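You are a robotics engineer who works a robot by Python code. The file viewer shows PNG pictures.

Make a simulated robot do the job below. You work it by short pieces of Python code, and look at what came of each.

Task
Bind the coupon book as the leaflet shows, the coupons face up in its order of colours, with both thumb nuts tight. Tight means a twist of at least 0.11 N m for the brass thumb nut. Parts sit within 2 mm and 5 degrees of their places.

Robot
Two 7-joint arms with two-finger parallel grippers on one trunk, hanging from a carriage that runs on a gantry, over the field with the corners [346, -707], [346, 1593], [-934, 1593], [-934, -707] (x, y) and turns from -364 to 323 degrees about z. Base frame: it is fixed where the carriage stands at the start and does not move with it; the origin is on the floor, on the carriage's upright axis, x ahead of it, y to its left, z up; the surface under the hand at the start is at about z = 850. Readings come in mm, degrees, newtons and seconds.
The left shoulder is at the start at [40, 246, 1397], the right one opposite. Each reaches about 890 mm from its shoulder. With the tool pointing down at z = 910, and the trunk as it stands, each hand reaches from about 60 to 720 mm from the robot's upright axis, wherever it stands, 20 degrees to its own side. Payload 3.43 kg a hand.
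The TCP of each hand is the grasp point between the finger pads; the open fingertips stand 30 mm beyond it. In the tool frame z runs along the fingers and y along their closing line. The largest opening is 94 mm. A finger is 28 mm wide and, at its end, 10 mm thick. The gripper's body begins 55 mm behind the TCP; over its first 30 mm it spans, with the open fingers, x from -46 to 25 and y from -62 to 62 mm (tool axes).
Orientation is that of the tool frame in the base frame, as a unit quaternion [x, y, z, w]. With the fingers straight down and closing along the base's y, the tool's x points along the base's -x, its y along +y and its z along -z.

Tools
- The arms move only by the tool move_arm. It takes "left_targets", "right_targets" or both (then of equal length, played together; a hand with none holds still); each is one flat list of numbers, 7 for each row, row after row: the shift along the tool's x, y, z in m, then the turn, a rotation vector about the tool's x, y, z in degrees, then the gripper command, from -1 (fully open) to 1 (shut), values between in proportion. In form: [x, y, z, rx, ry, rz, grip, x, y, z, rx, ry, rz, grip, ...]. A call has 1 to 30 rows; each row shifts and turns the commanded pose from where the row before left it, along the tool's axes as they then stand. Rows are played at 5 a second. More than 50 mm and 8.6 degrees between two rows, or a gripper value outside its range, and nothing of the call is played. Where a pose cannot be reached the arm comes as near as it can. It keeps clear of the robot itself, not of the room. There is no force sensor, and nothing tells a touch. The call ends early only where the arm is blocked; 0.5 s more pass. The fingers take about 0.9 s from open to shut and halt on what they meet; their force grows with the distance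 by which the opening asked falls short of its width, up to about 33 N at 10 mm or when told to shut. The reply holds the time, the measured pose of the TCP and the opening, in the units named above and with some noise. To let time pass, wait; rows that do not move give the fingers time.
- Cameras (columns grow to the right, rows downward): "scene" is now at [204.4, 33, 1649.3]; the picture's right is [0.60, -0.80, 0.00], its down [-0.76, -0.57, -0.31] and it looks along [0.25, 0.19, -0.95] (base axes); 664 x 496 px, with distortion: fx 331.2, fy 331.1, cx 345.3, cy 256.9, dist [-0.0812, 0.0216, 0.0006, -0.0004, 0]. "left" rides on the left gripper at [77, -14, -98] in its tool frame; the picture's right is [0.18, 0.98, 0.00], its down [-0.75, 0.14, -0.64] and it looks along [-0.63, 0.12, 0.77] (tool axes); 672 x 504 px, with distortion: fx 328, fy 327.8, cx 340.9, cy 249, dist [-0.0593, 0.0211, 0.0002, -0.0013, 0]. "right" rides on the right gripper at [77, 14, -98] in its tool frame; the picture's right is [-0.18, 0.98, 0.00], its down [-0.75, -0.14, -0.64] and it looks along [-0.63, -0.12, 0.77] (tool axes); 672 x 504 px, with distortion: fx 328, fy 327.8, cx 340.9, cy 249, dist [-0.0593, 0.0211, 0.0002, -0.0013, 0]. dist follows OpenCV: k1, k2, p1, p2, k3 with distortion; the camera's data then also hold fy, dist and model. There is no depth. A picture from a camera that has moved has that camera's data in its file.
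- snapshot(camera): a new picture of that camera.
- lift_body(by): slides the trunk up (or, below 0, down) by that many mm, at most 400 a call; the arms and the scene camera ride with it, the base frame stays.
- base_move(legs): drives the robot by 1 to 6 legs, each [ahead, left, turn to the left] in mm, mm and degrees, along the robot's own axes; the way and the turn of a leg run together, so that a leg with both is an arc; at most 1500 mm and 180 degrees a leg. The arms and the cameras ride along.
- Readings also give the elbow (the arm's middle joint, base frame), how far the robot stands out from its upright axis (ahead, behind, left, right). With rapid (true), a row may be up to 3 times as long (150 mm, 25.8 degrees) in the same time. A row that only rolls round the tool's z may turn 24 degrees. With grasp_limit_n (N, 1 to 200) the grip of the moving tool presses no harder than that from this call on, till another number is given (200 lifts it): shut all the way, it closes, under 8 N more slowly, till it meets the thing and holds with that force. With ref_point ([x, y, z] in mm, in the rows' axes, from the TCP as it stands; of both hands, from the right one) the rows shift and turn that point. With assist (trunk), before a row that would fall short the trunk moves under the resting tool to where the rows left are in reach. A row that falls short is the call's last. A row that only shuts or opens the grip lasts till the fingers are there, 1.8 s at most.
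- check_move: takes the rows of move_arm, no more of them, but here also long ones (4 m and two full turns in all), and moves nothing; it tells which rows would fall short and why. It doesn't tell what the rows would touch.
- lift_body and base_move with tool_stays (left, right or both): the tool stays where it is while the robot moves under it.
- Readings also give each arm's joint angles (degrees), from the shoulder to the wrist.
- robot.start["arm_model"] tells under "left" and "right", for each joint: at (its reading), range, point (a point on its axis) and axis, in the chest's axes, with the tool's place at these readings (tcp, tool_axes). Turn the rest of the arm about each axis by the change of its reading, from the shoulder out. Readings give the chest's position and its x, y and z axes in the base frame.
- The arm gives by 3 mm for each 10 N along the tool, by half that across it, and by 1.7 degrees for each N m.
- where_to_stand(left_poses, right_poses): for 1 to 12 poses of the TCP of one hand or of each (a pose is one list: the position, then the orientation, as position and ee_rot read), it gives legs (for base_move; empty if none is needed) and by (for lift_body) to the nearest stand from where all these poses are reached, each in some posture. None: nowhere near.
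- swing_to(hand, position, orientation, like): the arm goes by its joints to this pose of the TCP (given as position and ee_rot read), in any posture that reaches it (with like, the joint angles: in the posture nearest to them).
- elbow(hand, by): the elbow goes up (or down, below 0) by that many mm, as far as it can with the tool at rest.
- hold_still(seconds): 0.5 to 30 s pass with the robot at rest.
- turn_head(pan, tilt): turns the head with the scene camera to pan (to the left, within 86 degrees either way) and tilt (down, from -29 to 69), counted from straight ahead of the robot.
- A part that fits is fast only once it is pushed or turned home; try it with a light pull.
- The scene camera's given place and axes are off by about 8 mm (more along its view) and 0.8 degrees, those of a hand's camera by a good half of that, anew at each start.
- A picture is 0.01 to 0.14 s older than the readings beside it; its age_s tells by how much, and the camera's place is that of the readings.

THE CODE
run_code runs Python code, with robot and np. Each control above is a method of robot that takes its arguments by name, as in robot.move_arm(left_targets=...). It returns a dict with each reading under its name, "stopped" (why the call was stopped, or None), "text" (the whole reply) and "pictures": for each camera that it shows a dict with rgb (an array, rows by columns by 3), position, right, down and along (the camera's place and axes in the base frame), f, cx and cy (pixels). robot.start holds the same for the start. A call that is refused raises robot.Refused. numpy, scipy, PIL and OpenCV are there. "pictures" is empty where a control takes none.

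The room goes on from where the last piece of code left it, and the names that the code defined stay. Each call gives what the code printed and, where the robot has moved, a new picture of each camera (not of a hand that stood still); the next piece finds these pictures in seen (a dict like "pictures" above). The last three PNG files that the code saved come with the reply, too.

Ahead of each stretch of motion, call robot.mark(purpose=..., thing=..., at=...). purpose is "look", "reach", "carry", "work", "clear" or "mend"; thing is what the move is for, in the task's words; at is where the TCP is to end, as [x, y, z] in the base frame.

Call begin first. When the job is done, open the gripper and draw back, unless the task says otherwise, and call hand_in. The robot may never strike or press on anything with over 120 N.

Request:
begin()

```text
The code runs in /workdir/runs/start0.
time: 0.0
left_position: [394.1, 360.6, 1196.2]
left_ee_rot: [0.0, 1.0, 0.0, 0.0]
left_grip_width: 94.1
left_joint angles: [-29.7, 125.1, 25.4, 123.5, -65.2, 19.7, 144.6]
left_elbow: [165.5, 516.6, 1561.7]
right_position: [609.4, 8.7, 1126.9]
right_ee_rot: [0.0, 1.0, 0.0, 0.0]
right_grip_width: 94.1
right_joint angles: [47.4, -18.1, -16.9, 63.3, 2.0, -113.3, 22.7]
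right_elbow: [296.0, -133.6, 1202.6]
trunk travel left (down, up): [-710.0, 71.0]
robot x, y, heading: [1.1, 1.7, 0.1]
stands out: [659.0, 94.0, 600.0, 318.0]
chest position: [0.1, -0.1, 1397.4]
chest axes: [[1.0, 0.0, 0.0], [0.0, 1.0, 0.0], [0.0, 0.0, 1.0]]
head pan, tilt: [36.7, 71.7]
at 0 s; pictures: scene, right, left
```

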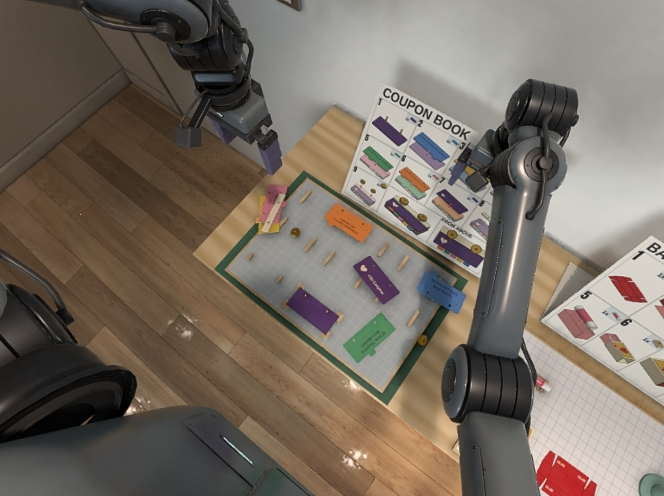

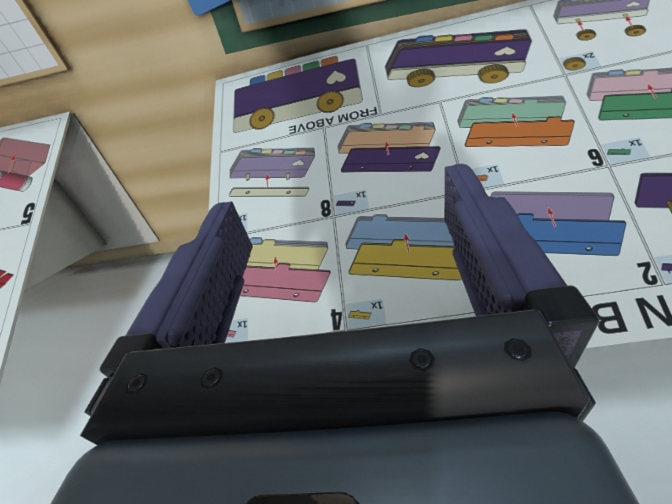

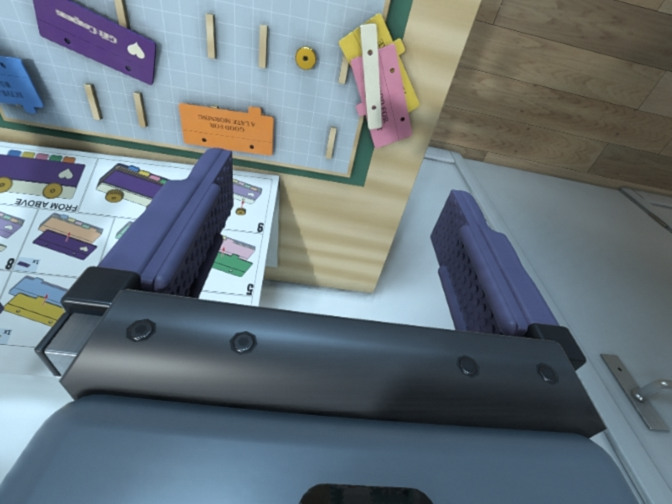

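```python
import numpy as np, cv2, json
from PIL import Image
print(robot.start.keys())
for k,v in robot.start.items():
    if k not in ('pictures',): print(k, v if k!='text' else '')
P=robot.start['pictures']
for k,p in P.items():
    print(k,{a:b for a,b in p.items() if a!='rgb'})
def save(img,name,box=None,s=1):
    im=Image.fromarray(img)
    if box: im=im.crop(box)
    im=im.resize((int(im.width*s),int(im.height*s)),Image.LANCZOS)
    im.save(name)
save(P['scene']['rgb'],'a.png',(190,150,500,420),4)
save(P['scene']['rgb'],'b.png',(330,70,510,290),5)
save(P['right']['rgb'],'c.png',(200,0,672,350),3)
```

```text
dict_keys(['stopped', 'text', 'time', 'left_position', 'left_ee_rot', 'left_grip_width', 'left_joint angles', 'left_elbow', 'right_position', 'right_ee_rot', 'right_grip_width', 'right_joint angles', 'right_elbow', 'trunk travel left (down, up)', 'robot x, y, heading', 'stands out', 'chest position', 'chest axes', 'head pan, tilt', 'pictures', 'arm_model'])
stopped None
text 
time 0.0
left_position [394.1, 360.6, 1196.2]
left_ee_rot [0.0, 1.0, 0.0, 0.0]
left_grip_width 94.1
left_joint angles [-29.7, 125.1, 25.4, 123.5, -65.2, 19.7, 144.6]
left_elbow [165.5, 516.6, 1561.7]
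right_position [609.4, 8.7, 1126.9]
right_ee_rot [0.0, 1.0, 0.0, 0.0]
right_grip_width 94.1
right_joint angles [47.4, -18.1, -16.9, 63.3, 2.0, -113.3, 22.7]
right_elbow [296.0, -133.6, 1202.6]
trunk travel left (down, up) [-710.0, 71.0]
robot x, y, heading [1.1, 1.7, 0.1]
stands out [659.0, 94.0, 600.0, 318.0]
chest position [0.1, -0.1, 1397.4]
chest axes [[1.0, 0.0, 0.0], [0.0, 1.0, 0.0], [0.0, 0.0, 1.0]]
head pan, tilt [36.7, 71.7]
arm_model {'left': {'at': [-29.74, 125.11, 25.43, 123.53, -65.19, 19.71, 144.59], 'range': [[-66.0, 170.0], [-23.0, 147.0], [-147.0, 147.0], [2.0, 144.0], [-84.0, 84.0], [-115.0, 115.0], [-172.0, 172.0]], 'point': [[40.0, 173.2, 0.0], [40.0, 246.2, 0.0], [69.0, 329.3, 50.8], [166.6, 515.6, 164.8], [372.2, 346.5, 63.5], [393.7, 361.8, -10.1], [393.7, 361.8, -65.1]], 'axis': [[0.0, -1.0, 0.0], [0.8683, 0.0, -0.496], [-0.2853, -0.818, -0.4994], [0.0064, 0.5194, -0.8545], [-0.7672, -0.5455, -0.3374], [-0.5795, 0.815, 0.0], [-0.0002, -0.0001, 1.0]], 'slides': [False, False, False, False, False, False, False], 'tcp': [393.7, 361.8, -200.1], 'tool_axes': [[-1.0, -0.0001, -0.0002], [-0.0001, 1.0, 0.0001], [0.0002, 0.0001, -1.0]]}, 'right': {'at': [47.41, -18.07, -16.94, 63.29, 1.98, -113.26, 22.74], 'range': [[-66.0, 170.0], [-23.0, 147.0], [-147.0, 147.0], [2.0, 144.0], [-84.0, 84.0], [-115.0, 115.0], [-172.0, 172.0]], 'point': [[40.0, -173.2, 0.0], [40.0, -246.2, 0.0], [111.1, -214.6, -65.4], [295.3, -132.4, -194.0], [542.6, -18.1, -111.1], [608.8, 9.6, -80.2], [608.8, 9.6, -135.2]], 'axis': [[0.0, -1.0, 0.0], [-0.6768, 0.0, -0.7362], [0.6999, 0.3103, -0.6434], [0.4157, -0.9094, 0.0136], [0.3641, 0.1527, -0.9188], [0.3867, -0.9222, 0.0], [0.0, 0.0, -1.0]], 'slides': [False, False, False, False, False, False, False], 'tcp': [608.8, 9.6, -270.2], 'tool_axes':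 [[-1.0, -0.0001, 0.0], [-0.0001, 1.0, 0.0], [0.0, 0.0, -1.0]]}}
scene {'position': array([ 204.4,   33. , 1649.3]), 'right': array([ 0.5978, -0.8016,  0.    ]), 'down': array([-0.7611, -0.5676, -0.314 ]), 'along': array([ 0.2517,  0.1877, -0.9494]), 'f': 331.2, 'cx': 345.3, 'cy': 256.9, 'fy': 331.1, 'dist': array([-0.0812,  0.0216,  0.0006, -0.0004,  0.    ]), 'model': 'radial', 'age_s': 0.04}
right {'position': array([ 532.4,   24.2, 1225.4]), 'right': array([ 1.835e-01,  9.830e-01, -4.000e-04]), 'down': array([ 0.7533, -0.1404,  0.6425]), 'along': array([ 0.6315, -0.1183, -0.7663]), 'f': 328.0, 'cx': 340.9, 'cy': 249.0, 'fy': 327.8, 'dist': array([-0.0593,  0.0211,  0.0002, -0.0013,  0.    ]), 'model': 'radial', 'age_s': 0.025}
left {'position': array([ 317.7,  347.4, 1293.2]), 'right': array([-0.1851,  0.9827, -0.0015]), 'down': array([0.7534, 0.1429, 0.6419]), 'along': array([ 0.631 ,  0.1177, -0.7668]), 'f': 328.0, 'cx': 340.9, 'cy': 249.0, 'fy': 327.8, 'dist': array([-0.0593,  0.0211,  0.0002, -0.0013,  0.    ]), 'model': 'radial', 'age_s': 0.044}
at 0 s; pictures: a.png, b.png, c.png
```

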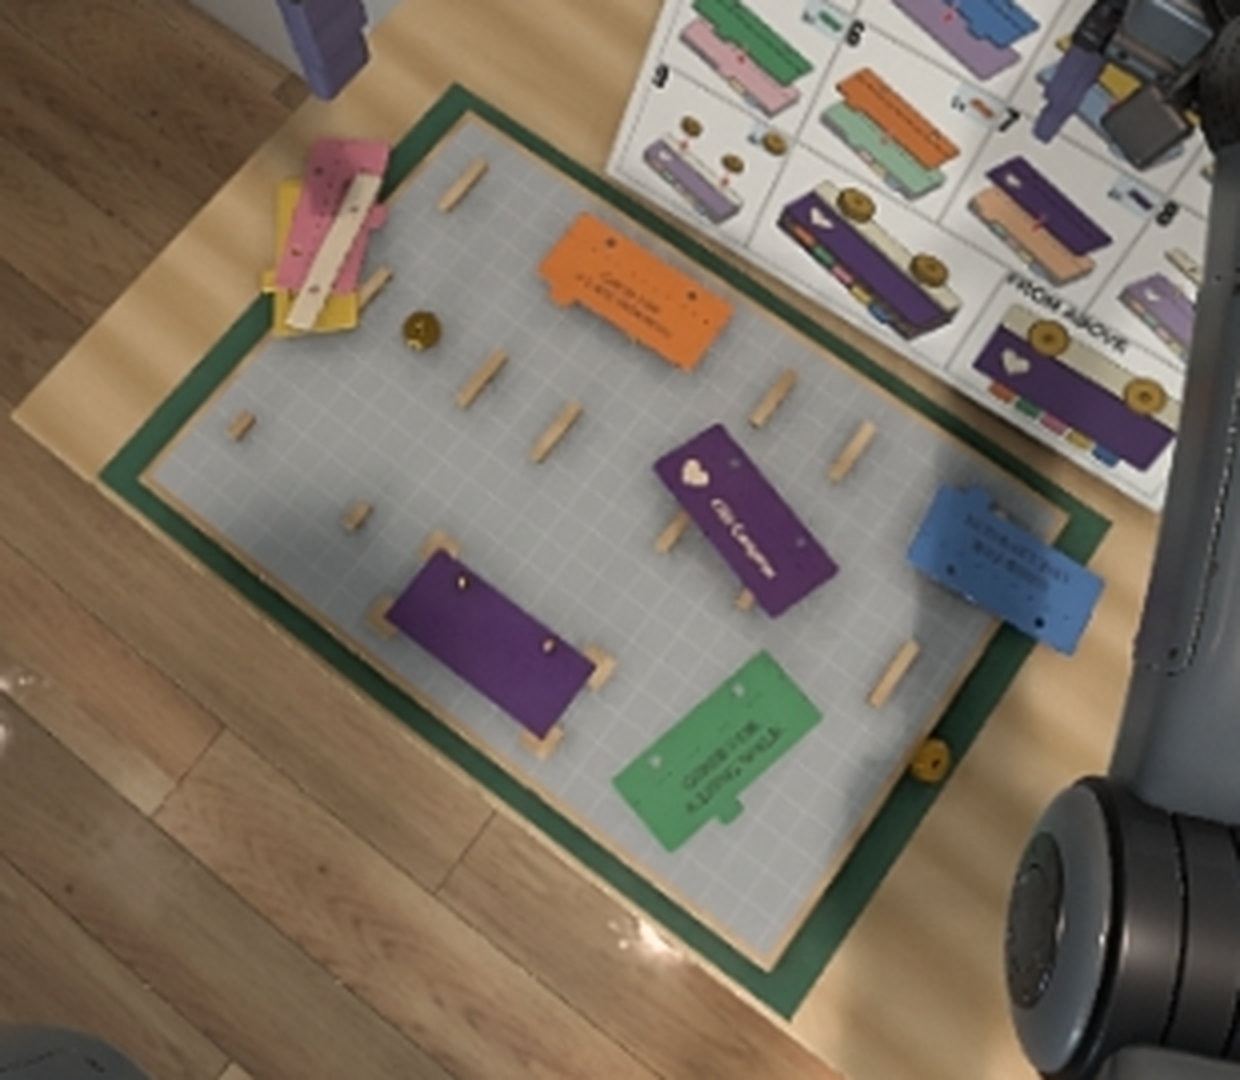

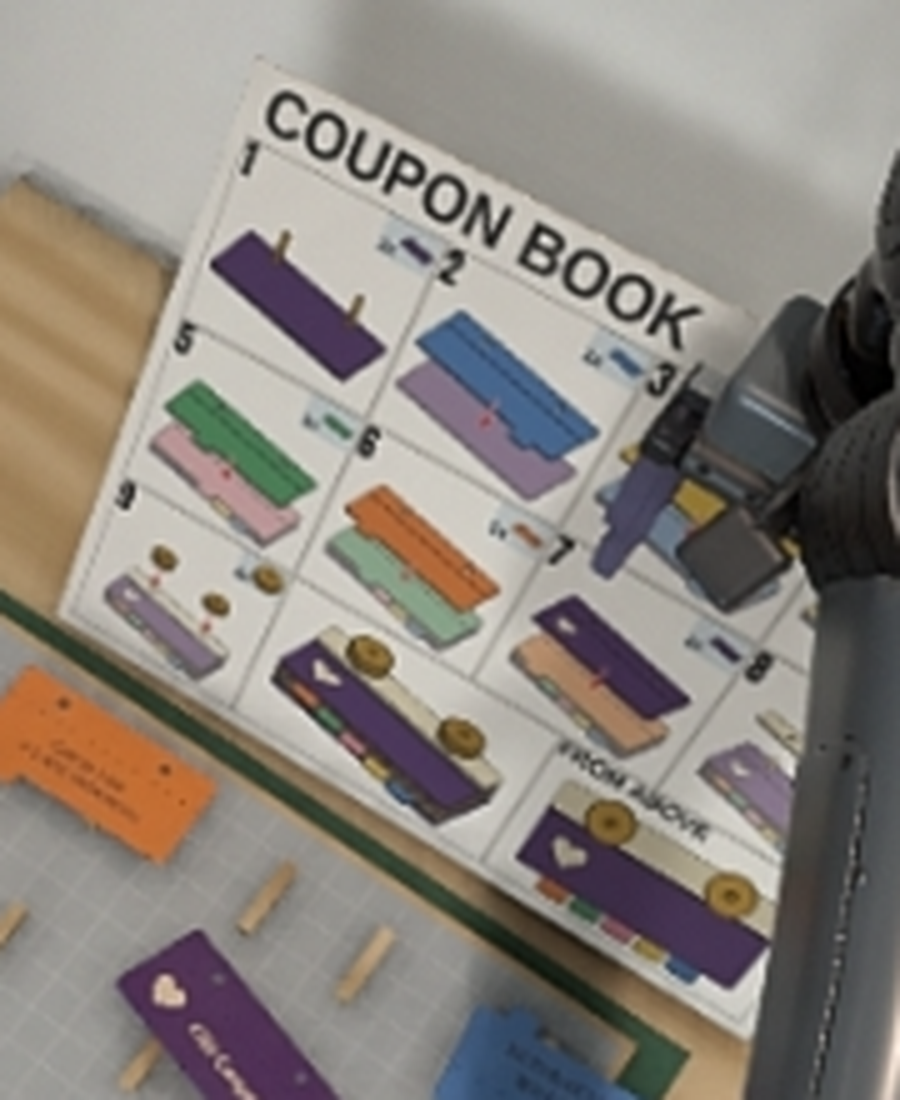

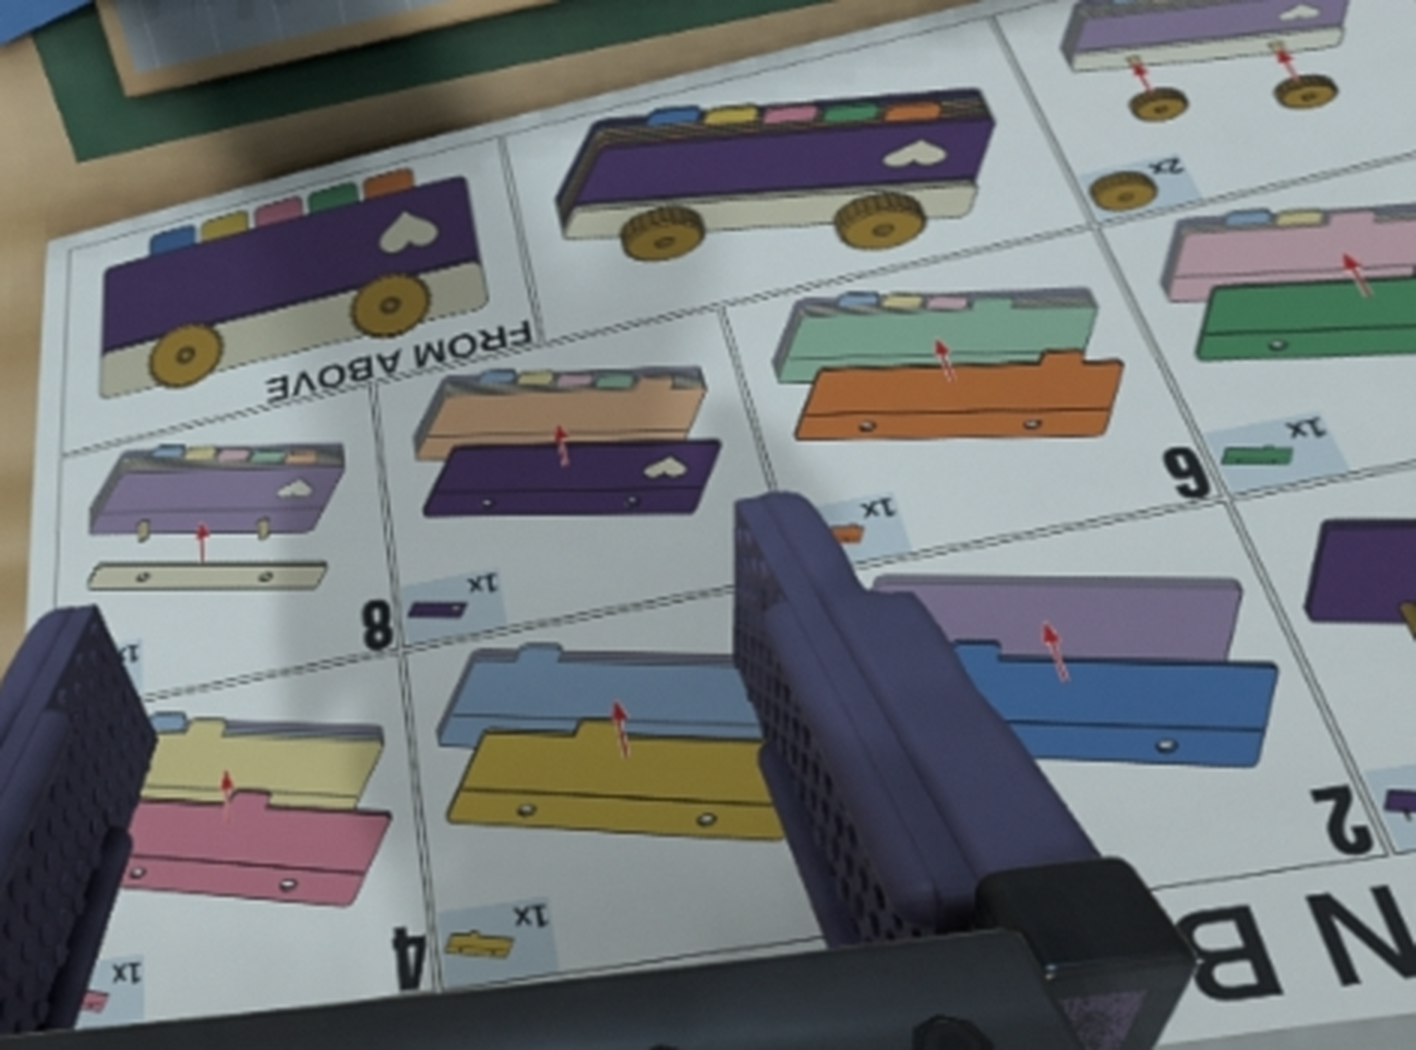

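```python
from scipy.spatial.transform import Rotation as Rot
def camK(p):
    return np.array([[p['f'],0,p['cx']],[0,p.get('fy',p['f']),p['cy']],[0,0,1.]]), np.array(p['dist'],float)
def camR(p):
    return np.array([p['right'],p['down'],p['along']],float)
def proj(p,X):
    X=np.atleast_2d(np.array(X,float)); K,D=camK(p)
    c=(X-p['position'])@camR(p).T
    x=c[:,0]/c[:,2]; y=c[:,1]/c[:,2]; r2=x*x+y*y
    k1,k2,p1,p2,k3=D
    rad=1+k1*r2+k2*r2*r2+k3*r2**3
    xd=x*rad+2*p1*x*y+p2*(r2+2*x*x); yd=y*rad+p1*(r2+2*y*y)+2*p2*x*y
    return np.stack([K[0,0]*xd+K[0,2],K[1,1]*yd+K[1,2]],1)
def ray(p,uv):
    K,D=camK(p); uv=np.atleast_2d(np.array(uv,float))
    n=cv2.undistortPointsIter(uv.reshape(-1,1,2),K,D,None,None,(3,50,1e-10)).reshape(-1,2)
    d=np.c_[n,np.ones(len(n))]@camR(p)
    return d/np.linalg.norm(d,axis=1,keepdims=True)
def onz(p,uv,z):
    d=ray(p,uv); t=(z-p['position'][2])/d[:,2]
    return p['position']+d*t[:,None]
def tri(obs):
    A=np.zeros((3,3));b=np.zeros(3)
    for p,uv in obs:
        d=ray(p,uv)[0];M=np.eye(3)-np.outer(d,d);A+=M;b+=M@p['position']
    X=np.linalg.solve(A,b)
    return X,[float(np.linalg.norm(proj(p,X)[0]-uv)) for p,uv in obs]
def ortho(p,x0,x1,y0,y1,z,s=2,name=None,grid=50):
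    # up = +x, left = +y
    xs=x1-(np.arange(int((x1-x0)*s))+.5)/s; ys=y1-(np.arange(int((y1-y0)*s))+.5)/s
    Y,X=np.meshgrid(ys,xs)
    uv=proj(p,np.stack([X.ravel(),Y.ravel(),np.full(X.size,z)],1)).astype(np.float32)
    im=cv2.remap(p['rgb'],uv[:,0].reshape(X.shape),uv[:,1].reshape(X.shape),cv2.INTER_CUBIC)
    if name:
        o=im.copy()
        if grid:
          for x in np.arange(np.ceil(x0/grid)*grid,x1,grid):
            r=int((x1-x)*s); cv2.line(o,(0,r),(14,r),(255,0,0),1); cv2.putText(o,str(int(x)),(16,r+4),0,.45,(255,0,0),1)
          for y in np.arange(np.ceil(y0/grid)*grid,y1,grid):
            c=int((y1-y)*s); cv2.line(o,(c,0),(c,14),(255,0,0),1); cv2.putText(o,str(int(y)),(c-12,28),0,.45,(255,0,0),1)
          for x in np.arange(np.ceil(x0/grid)*grid,x1,grid):
            for y in np.arange(np.ceil(y0/grid)*grid,y1,grid):
                cv2.circle(o,(int((y1-y)*s),int((x1-x)*s)),1,(255,0,0),-1)
        Image.fromarray(o).save(name)
    return im
ortho(P['scene'],150,650,-150,550,850,2,'a.png')
ortho(P['left'],150,650,-150,550,850,2,'b.png')
save(P['left']['rgb'],'c.png',(0,0,480,220),3)
```

```text
at 0 s; pictures: a.png, b.png, c.png
```

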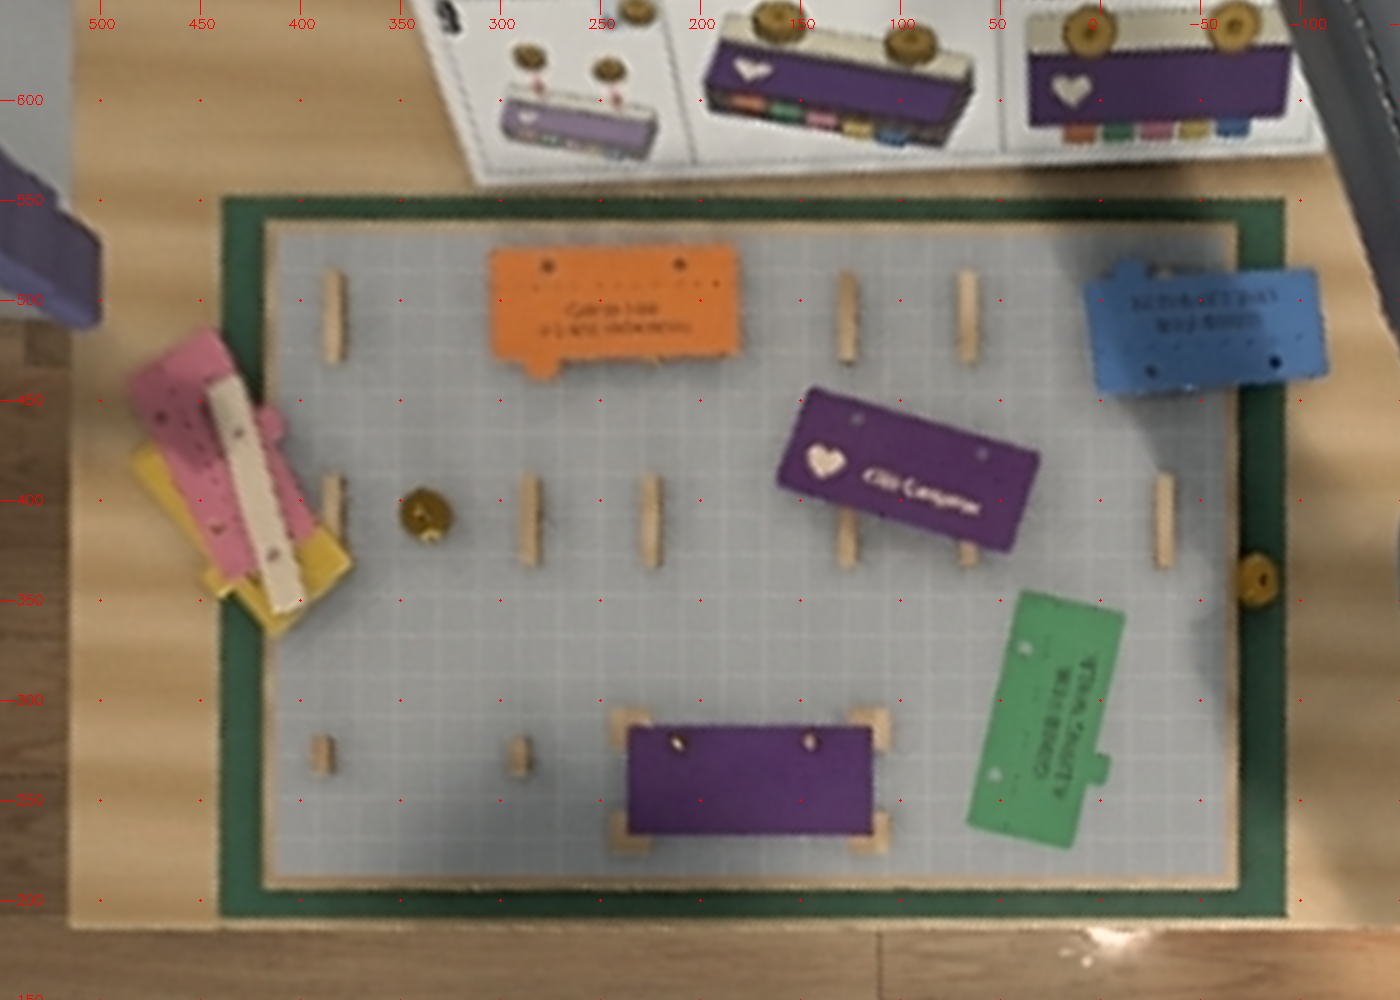

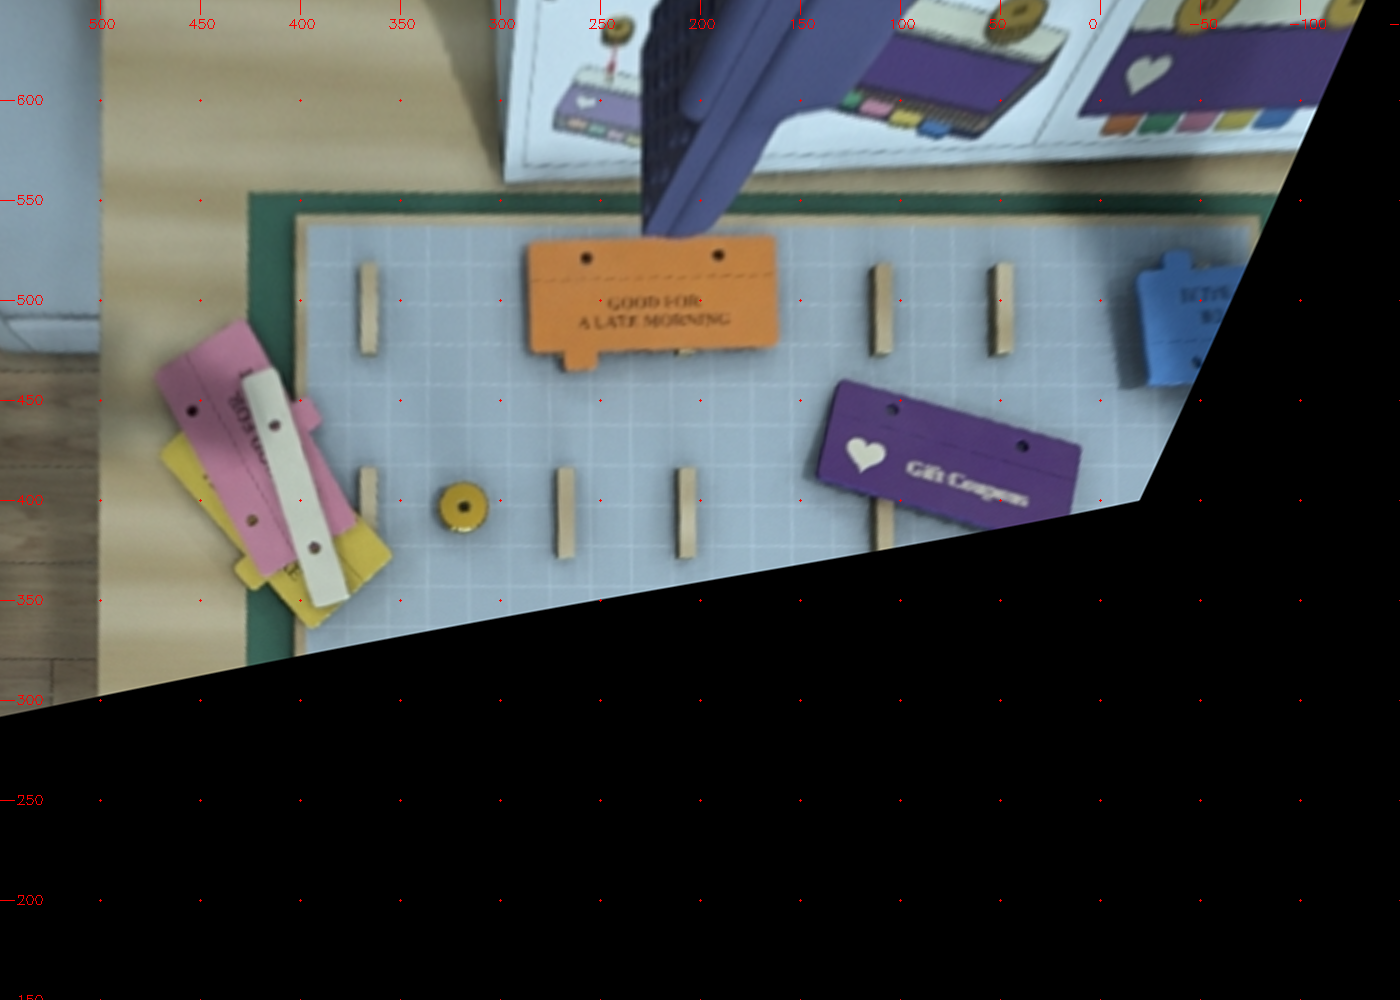

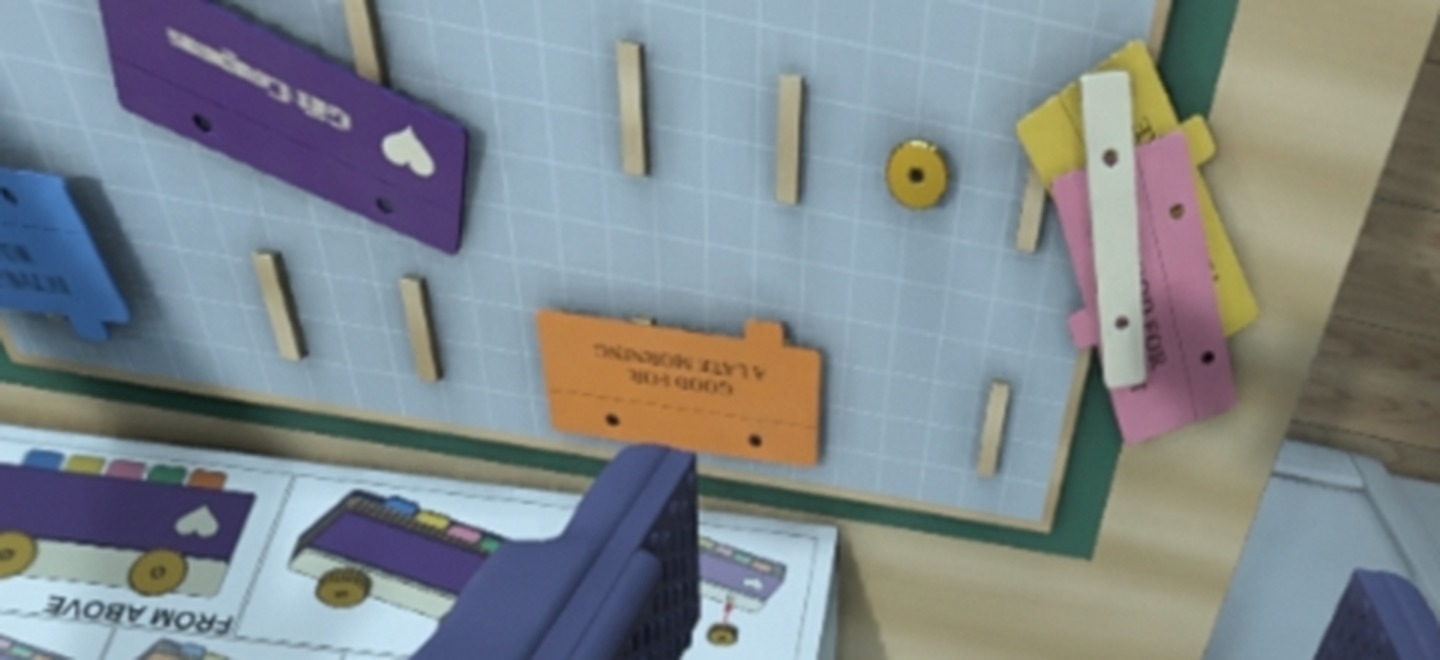

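```python
import time
def snap(cam,n=6):
    ps=[];rs=[]
    for i in range(n):
        r=robot.snapshot(camera=cam); rs.append(r); ps.append(r['pictures'][cam])
    p=dict(ps[0]); p['rgb']=np.mean([q['rgb'].astype(float) for q in ps],0).round().astype(np.uint8)
    p['all']=[{a:b for a,b in q.items() if a!='rgb'} for q in ps]
    p['reads']=[{a:b for a,b in r.items() if a not in('pictures',)} for r in rs]
    return p
t=time.time()
S0=snap('scene');L0=snap('left');R0=snap('right')
print(time.time()-t)
print(L0['reads'][0])
for q in L0['all']: print(q['position'],q['along'],q['right'])
for q in R0['reads']: print(q.get('right_position'),q.get('right_ee_rot'),q.get('time'))
def overlay(p,pts,name,box=None,s=3,col=(255,0,0)):
    im=Image.fromarray(p['rgb'])
    if box is None: box=(0,0,im.width,im.height)
    im=np.array(im.crop(box).resize((int((box[2]-box[0])*s),int((box[3]-box[1])*s)),Image.BICUBIC))
    for poly in pts:
        uv=(proj(p,poly)-np.array(box[:2])+.5)*s-.5
        if len(uv)==1: cv2.drawMarker(im,tuple(int(round(a)) for a in uv[0]),col,cv2.MARKER_CROSS,9,1)
        else: cv2.polylines(im,[np.round(uv*16).astype(np.int32)],False,col,1,cv2.LINE_AA,4)
    Image.fromarray(im).save(name)
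Rd=np.diag([-1,1,-1.])
for nm,p,tcp in(('a.png',L0,robot.start['left_position']),('b.png',R0,robot.start['right_position'])):
    polys=[]
    for s in(-1,1):
        polys.append(np.array([[14,47*s,-20],[14,47*s,30],[-14,47*s,30],[-14,47*s,-20]])@Rd.T+tcp)
        polys.append(np.array([[14,47*s,30],[14,57*s,30]])@Rd.T+tcp)
    overlay(p,polys,nm,(60,120,620,380),2.6)
```

```text
16.643234252929688
{'stopped': None, 'text': 'taken', 'taken': ''}
[ 317.7  347.4 1293.2] [ 0.631   0.1177 -0.7668] [-0.1851  0.9827 -0.0015]
[ 317.7  347.4 1293.2] [ 0.631   0.1177 -0.7668] [-0.1851  0.9827 -0.0015]
[ 317.7  347.4 1293.2] [ 0.631   0.1177 -0.7668] [-0.1851  0.9827 -0.0015]
[ 317.7  347.4 1293.2] [ 0.631   0.1177 -0.7668] [-0.1851  0.9827 -0.0015]
[ 317.7  347.4 1293.2] [ 0.631   0.1177 -0.7668] [-0.1851  0.9827 -0.0015]
[ 317.7  347.4 1293.2] [ 0.631   0.1177 -0.7668] [-0.1851  0.9827 -0.0015]
None None None
None None None
None None None
None None None
None None None
None None None
at 0 s; pictures: a.png, b.png
```

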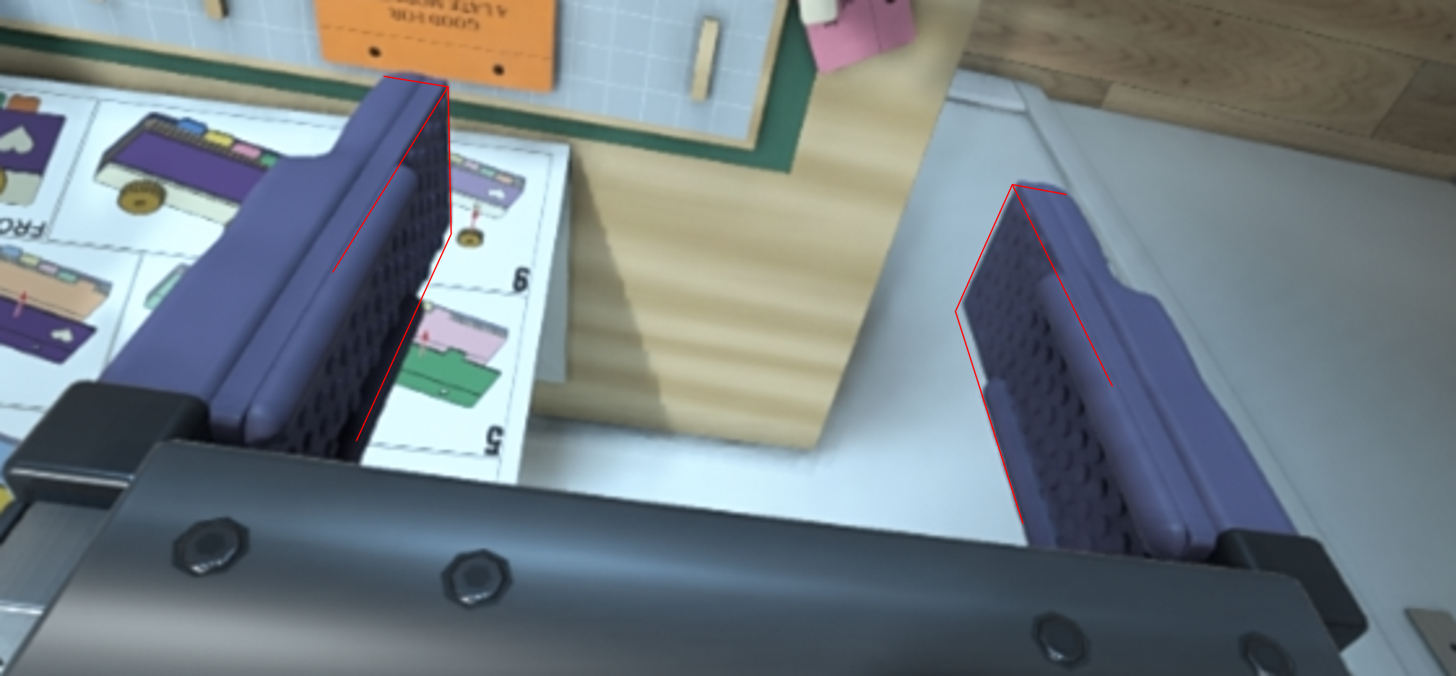

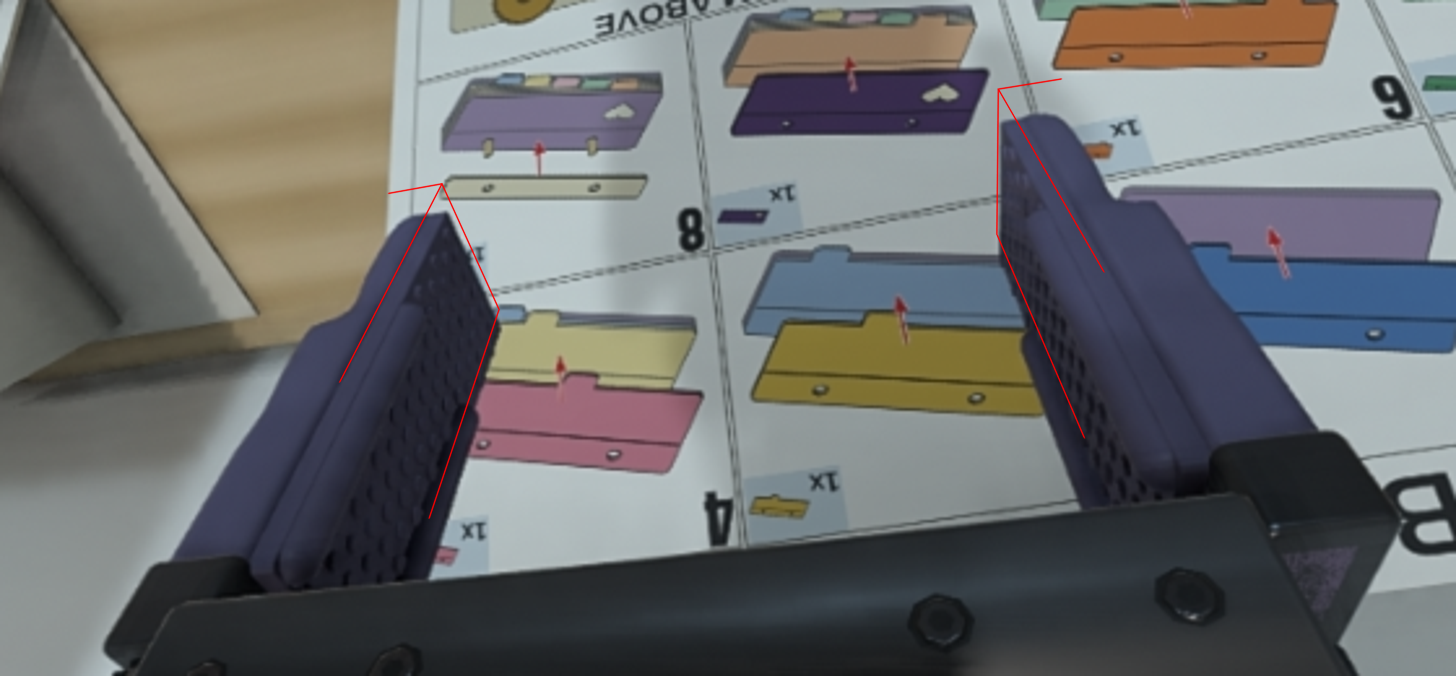

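```python
from scipy.interpolate import PchipInterpolator
def RT(yaw,tx=0,ty=0):
    # tool orientation: straight down, yawed about base z, then leaned about the tool's own x, y
    return Rot.from_euler('z',yaw,degrees=True).as_matrix()@Rd@Rot.from_rotvec([tx,ty,0],degrees=True).as_matrix()
def g_of(w): return float(np.clip(1-w/47.,-1,1))
CMD={'left':np.array([393.7,361.8,1197.3,0,0,0,94.]),'right':np.array([608.8,9.6,1127.2,0,0,0,94.])}
LOG=[]
def plan(hand,wps,v=40,w=8.0,ease=True,n=None):
    W=np.array([CMD[hand]]+[np.array(a,float) for a in wps])
    d=np.maximum.reduce([np.linalg.norm(np.diff(W[:,:3],axis=0),axis=1)/v,np.linalg.norm(np.diff(W[:,3:6],axis=0),axis=1)/w,np.full(len(W)-1,1e-3)])
    s=np.r_[0,np.cumsum(d)]
    f=PchipInterpolator(s,W,axis=0)
    ss=np.linspace(0,s[-1],2001);Q=f(ss)
    dd=np.maximum(np.maximum(np.linalg.norm(np.diff(Q[:,:3],axis=0),axis=1)/v,np.linalg.norm(np.diff(Q[:,3:6],axis=0),axis=1)/w),1e-9)
    L=np.r_[0,np.cumsum(dd)]
    m=n or int(np.ceil(L[-1]+(1.0 if ease else 0)))
    m=max(m,1)
    st=np.ones(m)
    if ease and m>=3: st[0]=.55;st[-1]=.45
    u=np.cumsum(st)/st.sum()*L[-1]
    out=f(np.interp(u,L,ss)); out[-1]=W[-1]
    return out
def rows_of(hand,poses,start=None):
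    prev=CMD[hand] if start is None else start; rows=[]
    for q in poses:
        R0_=RT(*prev[3:6]);R1=RT(*q[3:6])
        rows.append(list(R0_.T@(q[:3]-prev[:3])/1000)+list(Rot.from_matrix(R0_.T@R1).as_rotvec(degrees=True))+[g_of(q[6])])
        prev=q
    return np.array(rows)
def report(r,hand):
    p=np.array(r[hand+'_position']);R=Rot.from_quat(r[hand+'_ee_rot']).as_matrix()
    e=Rot.from_matrix(RT(*CMD[hand][3:6]).T@R).as_rotvec(degrees=True)
    print(hand,'t',r['time'],'stopped',r['stopped'],'pos',p,'err',np.round(p-CMD[hand][:3],1),'rerr',np.round(e,2),'grip',r[hand+'_grip_width'],'J',r[hand+'_joint angles'],'elbow',r[hand+'_elbow'])
def play(hand,poses,**kw):
    poses=np.array(poses,float)
    for i in range(0,len(poses),30):
        ch=poses[i:i+30]
        r=robot.move_arm(**{hand+'_targets':[float(a) for a in rows_of(hand,ch).ravel()]},**kw)
        CMD[hand]=ch[-1].copy(); LOG.append((hand,CMD[hand].copy(),r))
        report(r,hand)
        if r['stopped']: print(r['text']); break
    return r
def check(hand,poses,start=None):
    r=robot.check_move(**{hand+'_targets':[float(a) for a in rows_of(hand,np.array(poses,float),start).ravel()]})
    print(r['text']); return r
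def go(hand,wps,v=40,w=8.0,**kw): return play(hand,plan(hand,wps,v,w),**kw)
check('right',[[490,-50,1030,-88,0,0,94],[490,-50,890,-88,0,0,94],[490,-50,960,-88,0,0,94],[375,60,960,0,0,0,94],[260,170,960,90,0,0,94],[260,170,890,90,0,0,94]])
check('left',[[400,400,1030,17,0,0,94],[400,400,890,17,0,0,94],[400,400,950,17,0,0,94],[272,330,950,-90,0,0,94],[272,330,890,-90,0,0,94],[420,410,950,27,0,0,94],[420,410,890,27,0,0,94],[400,400,950,-140,0,0,94],[400,400,890,-140,0,0,94],[260,170,960,-90,0,0,94],[260,170,890,-90,0,0,94]])
```

```text
right hand would fall short: row 1, 5, 6 (row 1: joint 6 at its end (1 is at the shoulder); short by 111.0 mm and 60.0 degrees; another posture of the arm reaches the last pose; with assist the robot looks for a place from which the rows are in reach)
left hand would fall short: row 2, 3, 5, 6, 7, 8, 9, 10, 11 (row 2: joint 1, 2 at its end (1 is at the shoulder); short by 56.0 mm and 0.0 degrees; another posture of the arm reaches the last pose; with assist the robot looks for a place from which the rows are in reach)
at 0 s; pictures: scene
```

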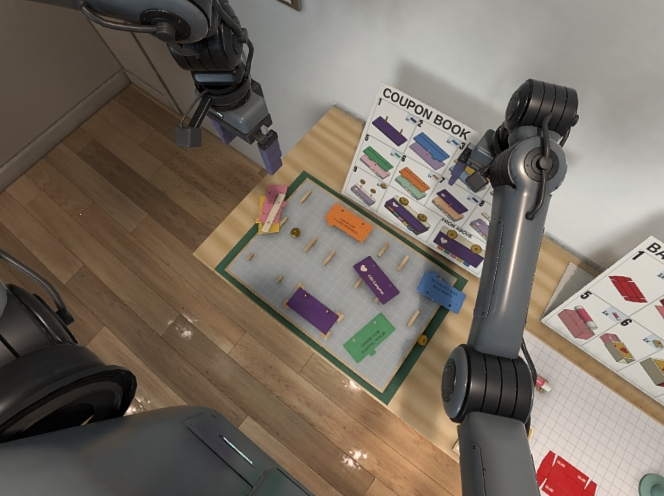

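```python
from scipy.optimize import least_squares
AM=robot.start['arm_model']
def fk(hand,q):
    m=AM[hand];R=np.eye(3);t=np.zeros(3);pts=[];axs=[]
    for i in range(7):
        a=np.array(m['axis'][i]);a/=np.linalg.norm(a);p=np.array(m['point'][i])
        pts.append(R@p+t);axs.append(R@a)
        Ri=cv2.Rodrigues(a*np.radians(q[i]-m['at'][i]))[0]
        t=R@(p-Ri@p)+t;R=R@Ri
    return R@np.array(m['tcp'])+t,R@np.array(m['tool_axes']).T,np.array(pts),np.array(axs)
def ik(hand,pos,R,q0,chest=(0,0,1397.4),it=60,center=0.3):
    rg=np.array(AM[hand]['range']);q=np.array(q0,float);pos=np.array(pos)-chest
    mid=rg.mean(1);half=(rg[:,1]-rg[:,0])/2
    for k in range(it):
        p,Rq,pts,axs=fk(hand,q)
        e=np.r_[(pos-p)/300,cv2.Rodrigues(R@Rq.T)[0].ravel()]
        J=np.r_[np.cross(axs,p-pts).T/300,axs.T]
        Jp=J.T@np.linalg.inv(J@J.T+1e-4*np.eye(6))
        dq=Jp@e
        if k<it-8:
            u=(q-mid)/half; gq=-center*np.sign(u)*np.abs(u)**5*(100/half)
            dq+=(np.eye(7)-Jp@J)@gq
        dq=np.degrees(dq);dq*=min(1,15/np.abs(dq).max())
        q=np.clip(q+dq,rg[:,0],rg[:,1])
    p,Rq,pts,axs=fk(hand,q)
    err=np.linalg.norm(pos-p)+300*np.linalg.norm(cv2.Rodrigues(R@Rq.T)[0])
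    return q,err,np.min(np.minimum(q-rg[:,0],rg[:,1]-q)),pts[3]+chest
rng=np.random.default_rng(0)
def sols(hand,pose,chest=(0,0,1397.4),n=25):
    rg=np.array(AM[hand]['range']);out=[]
    for i in range(n):
        q,e,m,el=ik(hand,pose[:3],RT(*pose[3:6]),rng.uniform(rg[:,0],rg[:,1]),chest)
        if e<1 and not any(np.abs(q-o[0]).max()<15 for o in out): out.append((q,m,el))
    return sorted(out,key=lambda o:-o[1])
np.set_printoptions(suppress=True,precision=2,linewidth=200)
for hand,pose in(('right',[490,-50,890,-88,0,0]),('right',[260,175,890,90,0,0]),('left',[400,400,890,17,0,0]),('left',[400,400,890,-140,0,0]),('left',[260,175,890,-90,0,0]),('left',[260,175,890,90,0,0])):
    print(hand,pose)
    for o in sols(hand,pose): print('  ',o[0].round(),round(o[1]),o[2].round())
```

```text
right [490, -50, 890, -88, 0, 0]
code5:24: RuntimeWarning: divide by zero encountered in scalar divide
  dq=np.degrees(dq);dq*=min(1,15/np.abs(dq).max())
   [  73.    9. -109.   68.  -64.   -8. -122.] 20 [ 361. -268. 1286.]
   [ 16.  -7. -24.  78.   4. -95. 108.] 16 [ 158. -195. 1082.]
   [ 16.  -7. -27.  77.  21. -95.  95.] 16 [ 161. -192. 1084.]
   [ 22. -11. -32.  67.  66. -93.  55.] 12 [ 187. -164. 1102.]
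right [260, 175, 890, 90, 0, 0]
   [  8. -13. -68.  80.  26. -96. -48.] 10 [  97. -142. 1079.]
   [  6. -14. -55.  80. -29. -96.  -5.] 9 [  94. -139. 1079.]
   [  9. -15. -72.  77.  47. -96. -65.] 8 [ 102. -129. 1084.]
   [  58.  -20. -105.   68.  -76.  -27.   89.] 3 [ 295. -100. 1227.]
left [400, 400, 890, 17, 0, 0]
   [ 56.  63. -90.  93. -61. -16. 133.] 23 [ 191.  534. 1298.]
   [  0.  -1.  25.  99.  -5. -98.  -3.] 17 [  69.  255. 1058.]
   [ -1.   2.  18.  98.  16. -99. -17.] 16 [  65.  269. 1059.]
   [ -0.   6.  12.  97.  37. -99. -31.] 16 [  69.  286. 1061.]
left [400, 400, 890, -140, 0, 0]
   [ 61.  63. -95.  94. -59. -15. -23.] 25 [ 197.  534. 1306.]
   [   5.   -4.   36.   96.  -40. -100. -136.] 15 [  92.  239. 1061.]
   [ 86. -13. 132.  95.  47.  -8.  49.] 10 [ 373.  193. 1351.]
left [260, 175, 890, -90, 0, 0]
   [-28.   2.  -8. 122. -22. -95. -60.] 20 [ -89.  255. 1083.]
   [-23.  16. -28. 122.  30. -95. -89.] 20 [ -61.  325. 1082.]
   [  62.   41. -111.  119.  -64.  -37.   74.] 20 [ 279.  446. 1260.]
   [  76.   34. -128.  120.  -53.  -32.   79.] 19 [ 320.  417. 1307.]
left [260, 175, 890, 90, 0, 0]
   [-26.  10. -18. 122.   5. -94. 105.] 21 [ -82.  294. 1084.]
   [-20.  18. -32. 121.  42. -96.  85.] 19 [ -47.  337. 1081.]
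   [  60.   42. -108.  119.  -66.  -37. -107.] 18 [ 273.  449. 1254.]
at 0 s; pictures: none, as the robot has not moved
```

```python
import warnings; warnings.filterwarnings('ignore')
KP={'right':[[490,-50,1030,-88,0,0],[490,-50,890,-88,0,0],[260,175,960,90,0,0],[260,175,890,90,0,0],[290,25,890,167,0,0],[415,95,890,77,0,0],[360,-80,890,0,0,0],[280,142,910,0,0,0]],
    'left':[[400,400,1030,17,0,0],[400,400,890,17,0,0],[272,330,890,-90,0,0],[400,400,890,-140,0,0],[260,175,960,-90,0,0],[260,175,890,-90,0,0],[500,235,890,-90,0,0],[280,208,910,0,0,0]]}
seeds={'rightD':('right',[16,-7,-24,78,4,-95,20]),'leftD':('left',[0,2,18,98,0,-99,-17]),'leftO':('left',[56,63,-90,93,-61,-16,133])}
for ch in [(0,100,1397),(-120,100,1397),(-120,175,1397),(-120,175,1460),(-60,175,1460),(-120,175,1300),(-120,100,1460)]:
    print(ch)
    for nm,(hand,q0) in seeds.items():
        ms=[];q=q0
        for pose in KP[hand]:
            q,e,m,el=ik(hand,pose[:3],RT(*pose[3:6]),q,ch)
            rg=np.array(AM[hand]['range']);mm=np.minimum(q-rg[:,0],rg[:,1]-q)
            ms.append('%d(J%d)j7=%d'%(mm[:6].min(),mm[:6].argmin()+1,q[6]) if e<1 else 'X')
        print('  ',nm,ms)
```

```text
(0, 100, 1397)
   rightD ['X', '18(J6)j7=80', '5(J6)j7=-38', '16(J6)j7=-41', '16(J6)j7=-120', '17(J6)j7=-57', '15(J6)j7=-8', '12(J6)j7=36']
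   leftD ['X', '15(J6)j7=-8', '20(J6)j7=-93', '15(J6)j7=-130', '6(J6)j7=-56', '17(J6)j7=-61', '19(J6)j7=-83', '13(J6)j7=14']
   leftO ['13(J5)j7=163', '19(J5)j7=147', '21(J5)j7=60', '22(J5)j7=-7', '19(J5)j7=104', '19(J5)j7=91', '21(J5)j7=53', 'X']
(-120, 100, 1397)
   rightD ['6(J6)j7=77', '16(J2)j7=88', '8(J6)j7=-53', '14(J2)j7=-55', '16(J6)j7=-122', '11(J2)j7=-45', '17(J6)j7=-10', '15(J6)j7=20']
   leftD ['X', '19(J6)j7=-1', '16(J6)j7=-87', '19(J6)j7=-110', '5(J6)j7=-70', '16(J6)j7=-75', '18(J2)j7=-62', '12(J6)j7=6']
   leftO ['14(J5)j7=151', '18(J5)j7=136', '22(J5)j7=53', '22(J5)j7=-16', '20(J5)j7=85', '20(J5)j7=74', '11(J3)j7=47', '15(J5)j7=159']
(-120, 175, 1397)
   rightD ['5(J6)j7=72', '20(J2)j7=76', '6(J6)j7=-60', '16(J6)j7=-65', '15(J6)j7=-130', '15(J2)j7=-60', '17(J6)j7=-23', '13(J6)j7=12']
   leftD ['X', '19(J6)j7=5', '16(J6)j7=-76', '19(J6)j7=-105', '5(J6)j7=-62', '16(J6)j7=-66', '13(J2)j7=-49', '13(J6)j7=18']
   leftO ['14(J5)j7=160', '16(J5)j7=143', '21(J5)j7=64', '22(J5)j7=-8', '20(J5)j7=90', '19(J5)j7=79', 'X', '13(J5)j7=164']
(-120, 175, 1460)
   rightD ['15(J6)j7=64', '21(J2)j7=87', '15(J6)j7=-46', '20(J2)j7=-41', '24(J2)j7=-109', '19(J2)j7=-32', '24(J2)j7=9', '20(J2)j7=30']
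   leftD ['7(J6)j7=7', '21(J2)j7=15', '24(J2)j7=-44', '30(J2)j7=-85', '16(J6)j7=-52', '20(J2)j7=-47', 'X', '19(J2)j7=6']
   leftO ['15(J5)j7=154', '19(J5)j7=129', '23(J5)j7=52', '24(J5)j7=-19', '19(J5)j7=80', '19(J5)j7=65', 'X', '14(J5)j7=149']
(-60, 175, 1460)
   rightD ['9(J6)j7=71', '20(J2)j7=80', '15(J6)j7=-43', '25(J2)j7=-42', '25(J2)j7=-111', '19(J2)j7=-43', '22(J2)j7=-10', '23(J6)j7=18']
   leftD ['4(J6)j7=9', '22(J2)j7=8', '26(J2)j7=-49', '26(J2)j7=-92', '15(J6)j7=-49', '25(J2)j7=-48', '17(J2)j7=-35', '23(J6)j7=32']
   leftO ['15(J5)j7=162', '19(J5)j7=138', '23(J5)j7=57', '24(J5)j7=-11', '19(J5)j7=90', '19(J5)j7=74', '12(J2)j7=48', '12(J5)j7=158']
(-120, 175, 1300)
   rightD ['X', '12(J6)j7=74', 'X', '1(J6)j7=-64', '0(J6)j7=-149', '7(J6)j7=-74', '2(J6)j7=-12', 'X']
   leftD ['X', '4(J6)j7=8', '0(J6)j7=-82', '4(J6)j7=-131', 'X', '1(J6)j7=-64', '11(J2)j7=-74', 'X']
   leftO ['12(J5)j7=165', '14(J5)j7=157', '19(J5)j7=77', '19(J5)j7=2', '21(J5)j7=99', '20(J5)j7=93', '16(J2)j7=48', 'X']
(-120, 100, 1460)
   rightD ['16(J6)j7=72', '17(J2)j7=101', '13(J2)j7=-33', '14(J2)j7=-21', '23(J2)j7=-98', '14(J2)j7=-18', '23(J2)j7=31', '15(J2)j7=53']
   leftD ['7(J6)j7=0', '24(J2)j7=5', '23(J2)j7=-56', '30(J5)j7=-93', '15(J6)j7=-62', '23(J2)j7=-59', '12(J4)j7=-76', '23(J6)j7=-4']
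   leftO ['16(J5)j7=146', '21(J5)j7=123', '25(J5)j7=42', '25(J5)j7=-26', '20(J5)j7=76', '21(J5)j7=61', 'X', '16(J5)j7=145']
at 0 s; pictures: none, as the robot has not moved
```

```python
robot.mark(purpose='reach',thing='blue coupon',at=[490,-50,890])
r1=robot.lift_body(by=55); print(r1['text'])
r2=robot.base_move(legs=[[-60,140,0]]); print(r2['text'])
print(r2['pictures'].keys())
for k,p in r2['pictures'].items(): print(k,{a:b for a,b in p.items() if a!='rgb'})
```

```text
time: 1.3
left_position: [394.6, 361.0, 1251.9]
left_ee_rot: [0.0, 1.0, 0.0, 0.0]
left_grip_width: 94.1
left_joint angles: [-29.9, 125.0, 25.6, 123.5, -65.3, 19.6, 144.6]
left_elbow: [168.3, 514.6, 1619.0]
right_position: [609.1, 9.4, 1180.5]
right_ee_rot: [0.0, 1.0, 0.0, 0.0]
right_grip_width: 94.1
right_joint angles: [47.4, -18.0, -17.1, 63.2, 2.5, -113.2, 22.4]
right_elbow: [293.6, -133.4, 1260.2]
trunk travel left (down, up): [-765.0, 16.0]
robot x, y, heading: [1.1, 1.7, 0.1]
stands out: [659.0, 94.0, 600.0, 318.0]
chest position: [0.2, 0.7, 1450.8]
chest axes: [[1.0, 0.0, 0.0], [0.0, 1.0, 0.0], [0.0, 0.0, 1.0]]
head pan, tilt: [36.7, 71.7]
time: 2.8
left_position: [331.1, 500.9, 1250.5]
left_ee_rot: [-0.004, 1.0, 0.0, 0.0]
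left_grip_width: 94.1
left_joint angles: [-29.9, 125.0, 25.6, 123.5, -65.3, 19.7, 144.6]
left_elbow: [99.8, 652.6, 1618.3]
right_position: [549.1, 150.2, 1181.1]
right_ee_rot: [-0.005, 1.0, 0.0, 0.0]
right_grip_width: 94.1
right_joint angles: [47.5, -18.0, -17.1, 63.2, 2.4, -113.2, 22.4]
right_elbow: [238.8, 6.7, 1258.2]
trunk travel left (down, up): [-765.0, 16.0]
robot x, y, heading: [-58.8, 137.6, 0.5]
stands out: [659.0, 94.0, 601.0, 318.0]
chest position: [-59.3, 136.3, 1451.4]
chest axes: [[1.0, 0.0068, 0.0], [-0.0068, 1.0, 0.0], [0.0, 0.0, 1.0]]
head pan, tilt: [36.7, 71.7]
dict_keys([])
at 3 s; pictures: scene, right, left
```

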